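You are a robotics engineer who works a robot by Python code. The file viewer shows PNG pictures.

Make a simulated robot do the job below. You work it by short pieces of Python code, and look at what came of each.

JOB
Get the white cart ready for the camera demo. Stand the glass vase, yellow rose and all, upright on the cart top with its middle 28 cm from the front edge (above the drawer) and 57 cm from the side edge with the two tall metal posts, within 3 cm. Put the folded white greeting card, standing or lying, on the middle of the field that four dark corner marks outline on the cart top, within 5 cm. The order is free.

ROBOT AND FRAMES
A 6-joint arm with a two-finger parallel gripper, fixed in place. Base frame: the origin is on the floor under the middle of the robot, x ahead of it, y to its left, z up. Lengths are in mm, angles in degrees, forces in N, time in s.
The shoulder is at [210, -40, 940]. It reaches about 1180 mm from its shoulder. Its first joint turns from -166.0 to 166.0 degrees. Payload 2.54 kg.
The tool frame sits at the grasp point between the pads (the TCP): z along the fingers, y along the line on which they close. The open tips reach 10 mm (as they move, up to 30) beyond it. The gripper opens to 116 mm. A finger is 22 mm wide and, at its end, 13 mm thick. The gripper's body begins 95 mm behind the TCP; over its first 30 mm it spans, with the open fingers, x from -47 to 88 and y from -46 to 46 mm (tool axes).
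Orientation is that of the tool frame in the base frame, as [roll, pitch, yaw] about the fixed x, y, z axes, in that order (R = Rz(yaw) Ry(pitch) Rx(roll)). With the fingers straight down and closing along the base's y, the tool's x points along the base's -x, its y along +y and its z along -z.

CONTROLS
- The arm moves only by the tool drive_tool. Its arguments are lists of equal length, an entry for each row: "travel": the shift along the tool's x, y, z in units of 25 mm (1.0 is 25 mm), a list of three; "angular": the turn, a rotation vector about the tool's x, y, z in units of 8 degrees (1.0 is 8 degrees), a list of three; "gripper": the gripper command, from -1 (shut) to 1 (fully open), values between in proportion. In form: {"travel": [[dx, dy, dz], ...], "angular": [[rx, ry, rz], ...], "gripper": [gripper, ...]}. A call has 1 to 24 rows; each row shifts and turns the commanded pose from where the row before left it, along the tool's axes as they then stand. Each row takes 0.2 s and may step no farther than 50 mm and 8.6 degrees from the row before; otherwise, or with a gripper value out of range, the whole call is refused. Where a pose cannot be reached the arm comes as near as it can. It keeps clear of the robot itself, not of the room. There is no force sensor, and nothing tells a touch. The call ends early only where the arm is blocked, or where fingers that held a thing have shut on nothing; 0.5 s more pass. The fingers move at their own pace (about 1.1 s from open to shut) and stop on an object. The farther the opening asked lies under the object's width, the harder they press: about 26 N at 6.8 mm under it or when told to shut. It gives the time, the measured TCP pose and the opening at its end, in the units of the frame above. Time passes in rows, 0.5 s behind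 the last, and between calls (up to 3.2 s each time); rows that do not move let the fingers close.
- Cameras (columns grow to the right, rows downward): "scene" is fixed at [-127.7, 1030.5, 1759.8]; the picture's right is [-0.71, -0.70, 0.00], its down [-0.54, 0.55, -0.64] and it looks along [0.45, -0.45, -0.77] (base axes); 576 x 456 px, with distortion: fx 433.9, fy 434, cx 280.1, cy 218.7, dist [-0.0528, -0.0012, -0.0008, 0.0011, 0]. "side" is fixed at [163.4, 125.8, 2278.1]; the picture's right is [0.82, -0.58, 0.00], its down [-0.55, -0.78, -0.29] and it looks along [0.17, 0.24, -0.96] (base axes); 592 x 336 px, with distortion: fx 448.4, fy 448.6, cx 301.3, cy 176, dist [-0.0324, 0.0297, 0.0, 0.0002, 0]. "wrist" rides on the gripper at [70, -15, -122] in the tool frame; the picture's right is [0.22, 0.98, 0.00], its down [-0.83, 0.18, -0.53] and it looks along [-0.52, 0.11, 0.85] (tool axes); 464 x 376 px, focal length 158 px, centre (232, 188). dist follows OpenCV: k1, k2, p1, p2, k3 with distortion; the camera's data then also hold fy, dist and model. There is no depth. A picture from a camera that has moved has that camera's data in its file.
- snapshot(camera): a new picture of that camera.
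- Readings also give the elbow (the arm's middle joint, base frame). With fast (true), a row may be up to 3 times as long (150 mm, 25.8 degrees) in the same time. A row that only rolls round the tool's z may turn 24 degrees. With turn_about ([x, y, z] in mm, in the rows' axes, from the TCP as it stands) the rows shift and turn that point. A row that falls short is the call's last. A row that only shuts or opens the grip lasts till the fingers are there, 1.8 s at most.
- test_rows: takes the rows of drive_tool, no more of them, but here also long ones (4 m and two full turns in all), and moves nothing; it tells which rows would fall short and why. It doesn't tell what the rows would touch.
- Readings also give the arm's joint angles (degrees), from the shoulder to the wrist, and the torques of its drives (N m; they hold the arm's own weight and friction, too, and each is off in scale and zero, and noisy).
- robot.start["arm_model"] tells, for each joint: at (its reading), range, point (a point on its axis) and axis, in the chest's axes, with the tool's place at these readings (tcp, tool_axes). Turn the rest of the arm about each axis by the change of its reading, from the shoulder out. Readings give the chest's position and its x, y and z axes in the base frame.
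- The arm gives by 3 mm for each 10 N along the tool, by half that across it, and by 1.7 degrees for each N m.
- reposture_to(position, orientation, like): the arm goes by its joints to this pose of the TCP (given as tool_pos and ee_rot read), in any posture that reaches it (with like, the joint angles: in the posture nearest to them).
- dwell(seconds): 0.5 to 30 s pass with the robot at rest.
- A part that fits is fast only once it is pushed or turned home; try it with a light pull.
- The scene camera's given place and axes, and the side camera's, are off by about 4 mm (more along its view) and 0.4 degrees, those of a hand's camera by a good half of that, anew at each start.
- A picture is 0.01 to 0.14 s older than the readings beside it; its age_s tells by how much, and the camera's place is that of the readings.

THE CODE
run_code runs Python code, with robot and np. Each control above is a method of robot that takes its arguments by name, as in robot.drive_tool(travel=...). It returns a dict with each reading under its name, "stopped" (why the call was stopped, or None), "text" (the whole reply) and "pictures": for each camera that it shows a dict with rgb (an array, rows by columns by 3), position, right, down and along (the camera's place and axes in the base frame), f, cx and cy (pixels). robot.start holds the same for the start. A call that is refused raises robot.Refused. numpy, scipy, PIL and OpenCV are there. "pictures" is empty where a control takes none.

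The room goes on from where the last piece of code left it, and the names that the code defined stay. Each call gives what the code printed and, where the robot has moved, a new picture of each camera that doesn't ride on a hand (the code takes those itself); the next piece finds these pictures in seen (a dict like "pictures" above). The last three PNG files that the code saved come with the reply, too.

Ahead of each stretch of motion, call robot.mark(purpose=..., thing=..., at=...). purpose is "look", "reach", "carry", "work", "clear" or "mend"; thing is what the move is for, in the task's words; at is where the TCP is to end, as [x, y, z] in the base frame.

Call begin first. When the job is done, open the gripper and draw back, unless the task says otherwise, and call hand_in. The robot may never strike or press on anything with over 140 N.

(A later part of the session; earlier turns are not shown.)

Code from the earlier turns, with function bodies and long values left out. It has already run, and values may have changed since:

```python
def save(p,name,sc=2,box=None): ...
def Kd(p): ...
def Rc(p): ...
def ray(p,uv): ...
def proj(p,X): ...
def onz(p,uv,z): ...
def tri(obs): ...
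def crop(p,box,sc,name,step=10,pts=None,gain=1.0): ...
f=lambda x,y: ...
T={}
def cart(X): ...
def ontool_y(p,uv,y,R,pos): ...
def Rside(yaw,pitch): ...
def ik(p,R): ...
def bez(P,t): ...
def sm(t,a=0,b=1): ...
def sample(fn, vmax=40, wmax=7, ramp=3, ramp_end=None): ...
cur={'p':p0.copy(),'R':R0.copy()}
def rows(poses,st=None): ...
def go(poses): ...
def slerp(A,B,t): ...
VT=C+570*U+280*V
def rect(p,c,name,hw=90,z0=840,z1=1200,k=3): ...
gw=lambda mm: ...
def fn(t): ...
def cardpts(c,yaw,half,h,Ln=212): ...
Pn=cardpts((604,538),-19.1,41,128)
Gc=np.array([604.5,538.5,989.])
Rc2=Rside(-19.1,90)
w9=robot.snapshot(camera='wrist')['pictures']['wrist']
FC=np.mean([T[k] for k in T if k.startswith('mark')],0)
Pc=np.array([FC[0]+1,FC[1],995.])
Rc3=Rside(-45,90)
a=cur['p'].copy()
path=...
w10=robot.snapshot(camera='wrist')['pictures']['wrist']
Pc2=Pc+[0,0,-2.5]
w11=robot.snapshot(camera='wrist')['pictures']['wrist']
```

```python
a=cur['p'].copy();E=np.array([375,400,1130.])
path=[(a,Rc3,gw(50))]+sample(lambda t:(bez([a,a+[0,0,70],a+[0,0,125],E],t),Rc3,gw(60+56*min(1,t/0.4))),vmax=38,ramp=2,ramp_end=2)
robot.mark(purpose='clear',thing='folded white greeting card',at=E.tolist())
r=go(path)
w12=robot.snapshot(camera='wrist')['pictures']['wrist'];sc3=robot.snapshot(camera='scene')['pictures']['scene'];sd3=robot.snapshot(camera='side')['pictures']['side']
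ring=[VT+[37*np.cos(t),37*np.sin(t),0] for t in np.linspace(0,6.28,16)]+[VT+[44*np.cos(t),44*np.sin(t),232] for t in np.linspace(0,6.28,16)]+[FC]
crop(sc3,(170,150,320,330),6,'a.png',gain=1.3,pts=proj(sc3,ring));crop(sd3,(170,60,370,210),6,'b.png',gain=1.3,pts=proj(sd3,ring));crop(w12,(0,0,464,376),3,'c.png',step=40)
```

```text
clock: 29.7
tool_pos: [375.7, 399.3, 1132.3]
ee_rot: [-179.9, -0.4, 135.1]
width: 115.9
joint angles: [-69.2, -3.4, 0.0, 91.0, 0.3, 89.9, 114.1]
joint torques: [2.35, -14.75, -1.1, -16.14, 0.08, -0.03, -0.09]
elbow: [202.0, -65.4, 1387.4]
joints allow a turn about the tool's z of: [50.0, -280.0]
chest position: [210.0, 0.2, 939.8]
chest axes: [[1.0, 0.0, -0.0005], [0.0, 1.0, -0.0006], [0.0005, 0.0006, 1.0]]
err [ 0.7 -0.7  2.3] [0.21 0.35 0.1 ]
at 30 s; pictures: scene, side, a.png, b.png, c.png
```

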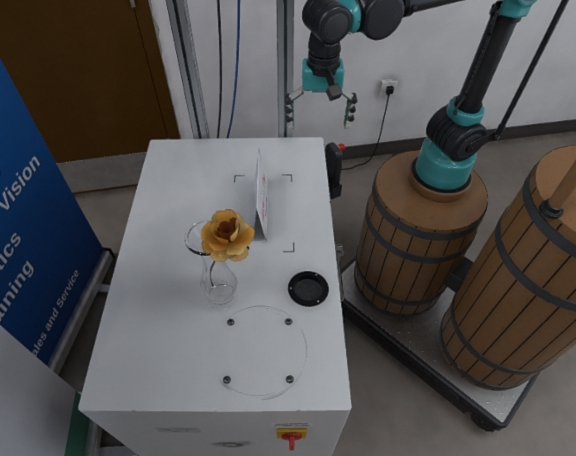

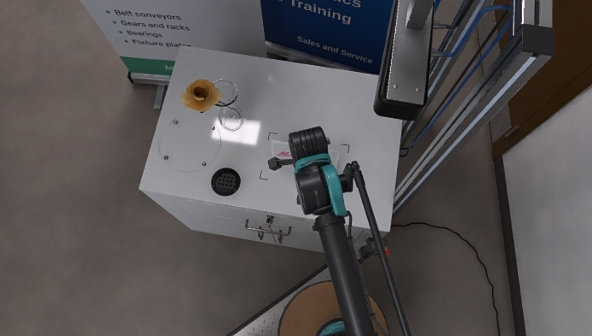

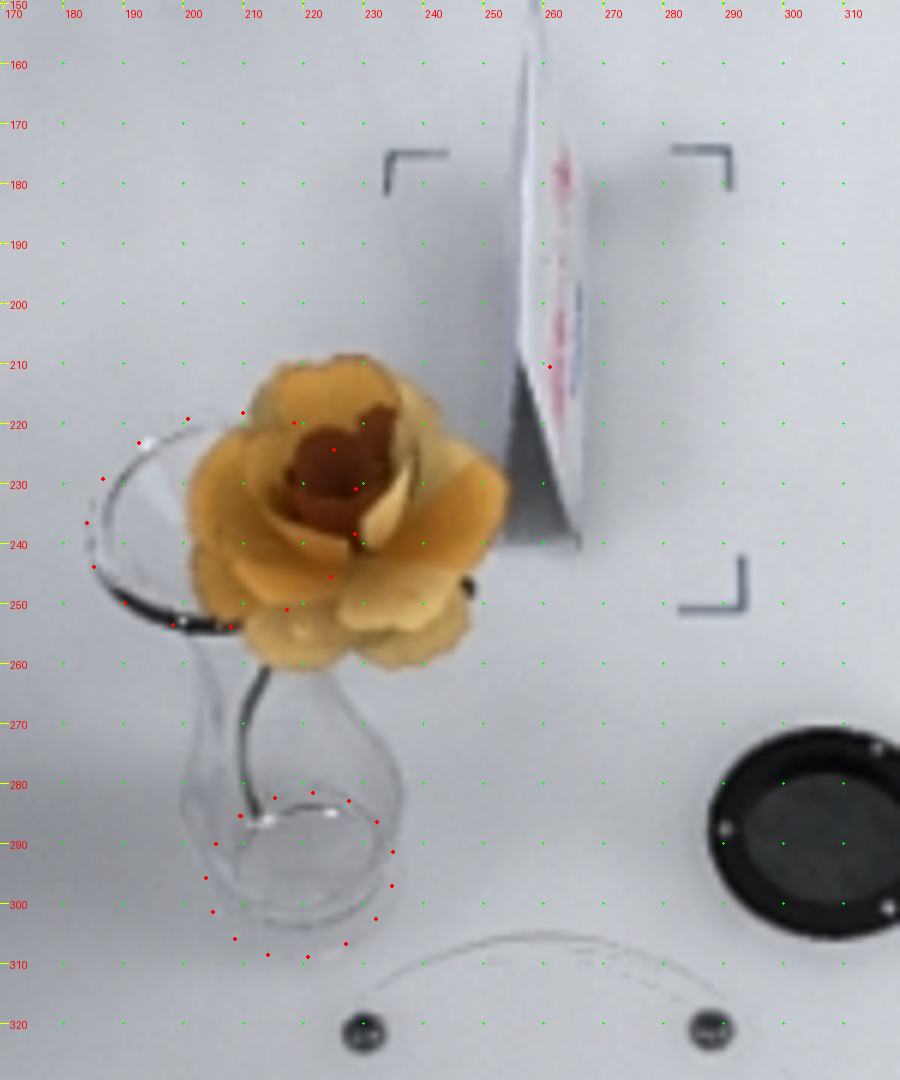

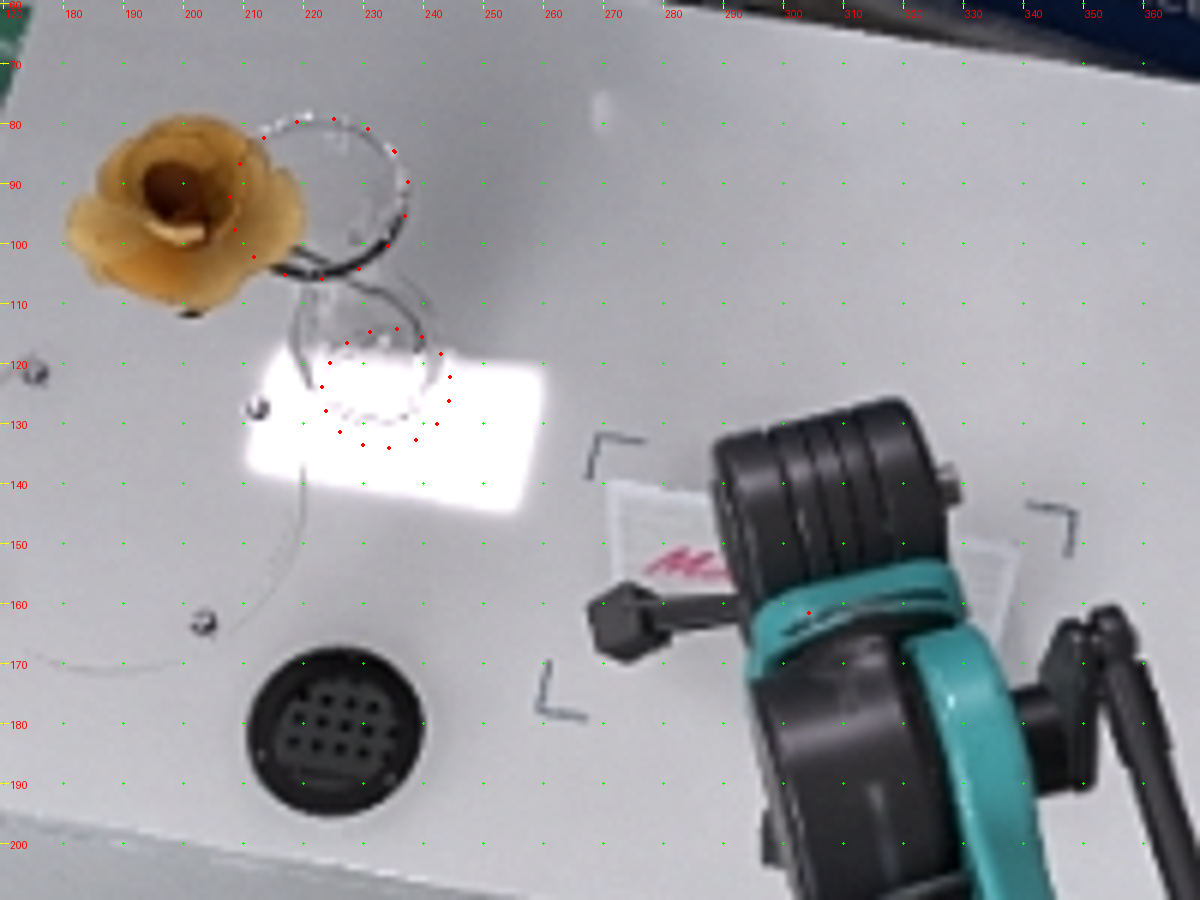

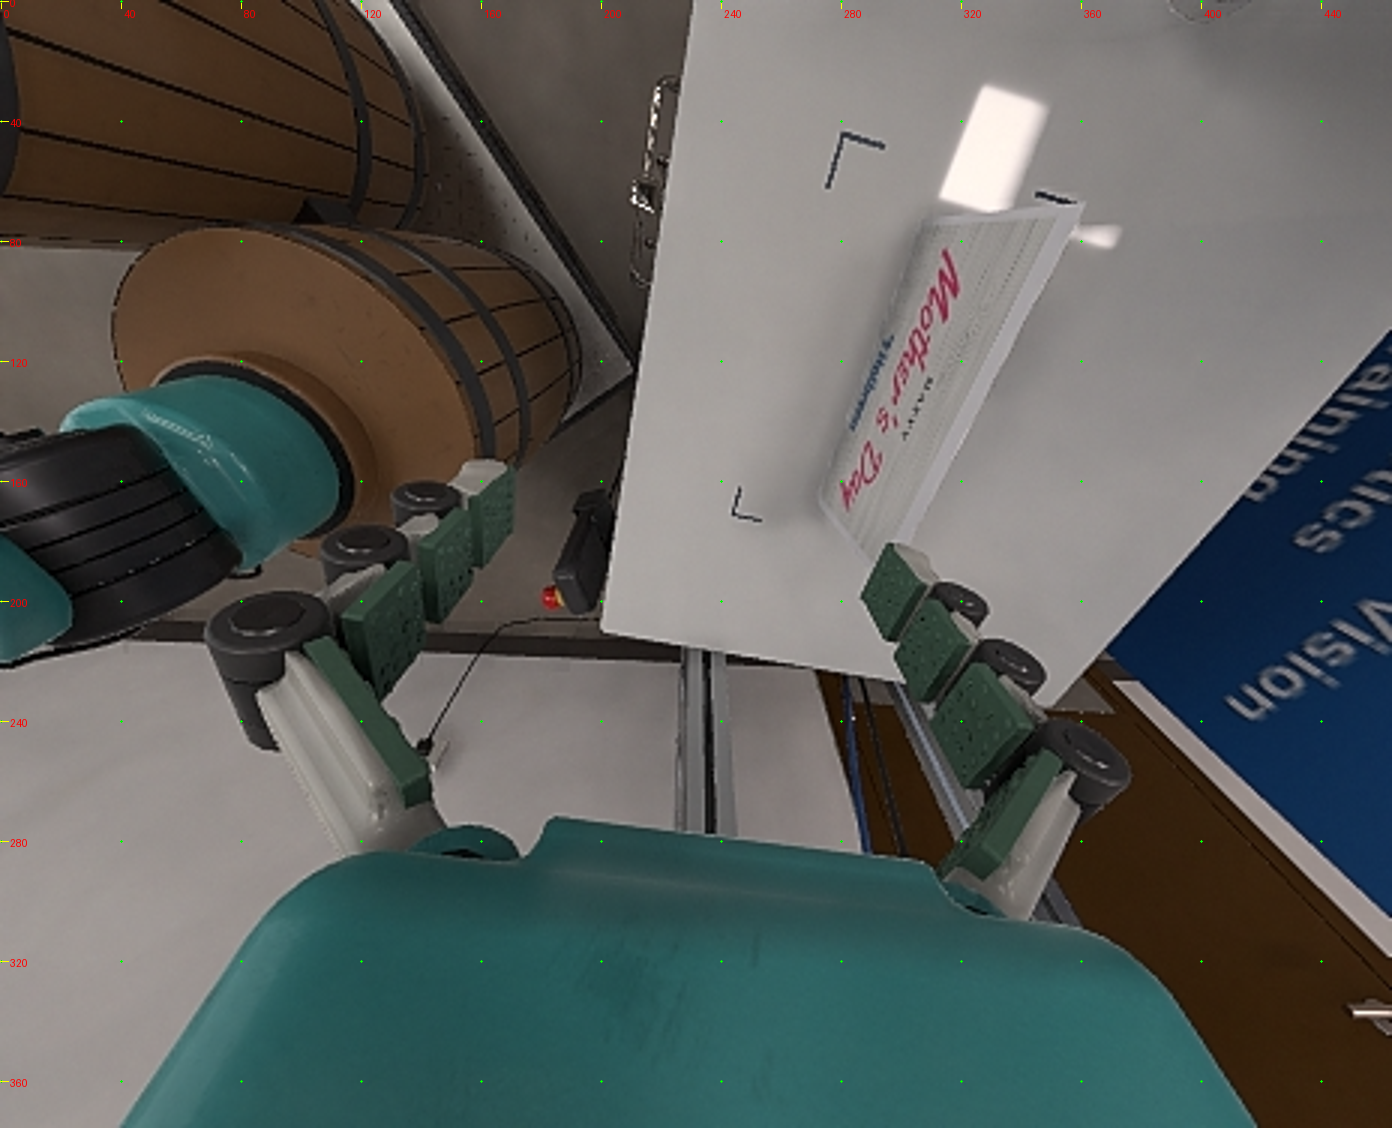

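```python
rim,e=tri([(sc3,(206.5,237)),(sd3,(222.3,92.5))]);print('vase rim',cart(rim),e)
n_,e1=tri([(sc3,(256.3,208.5)),(sd3,(270.5,139.2)),(w12,(361,66.5))]);f_,e2=tri([(sc3,(258.5,148.5)),(sd3,(339.5,149.7))])
print(cart(n_),cart(f_),'card off',((n_+f_)/2-FC)[:2].round(1))
sc4=robot.snapshot(camera='scene')['pictures']['scene']
save(np.hstack([sc3['rgb'][135:320,175:305],sc4['rgb'][135:320,175:305]]),'a.png',5)
```

```text
vase rim [ 571.7  280.5 1086. ] [array([-0.1, -0. ]), array([-0. ,  0.1])]
[413.9 194.6 989.4] [202.7 194.9 989.2] card off [5.3 5.6]
at 30 s; pictures: a.png
```

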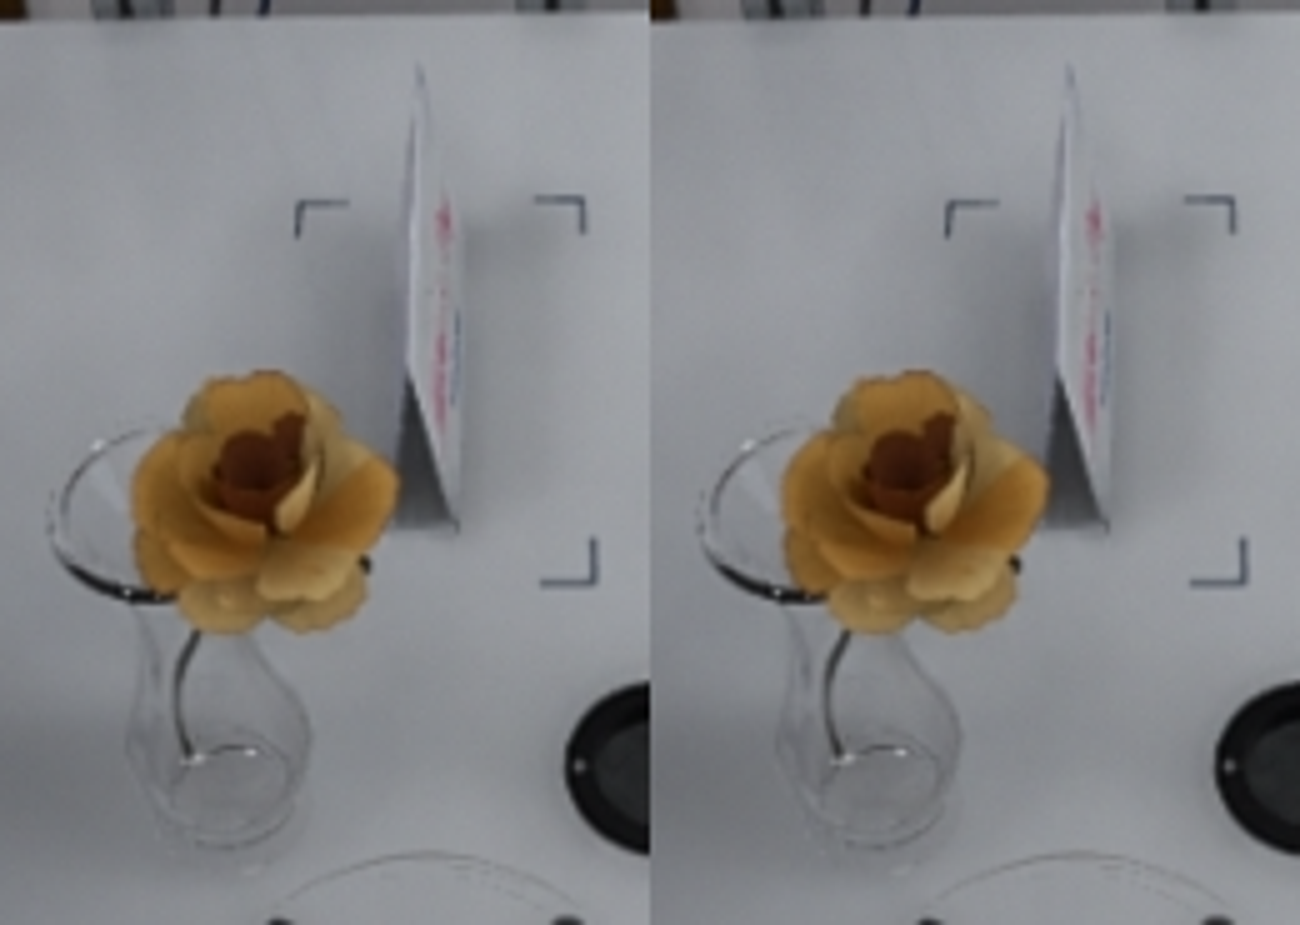

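Request:
hand_in()

```text
Handed in.
```

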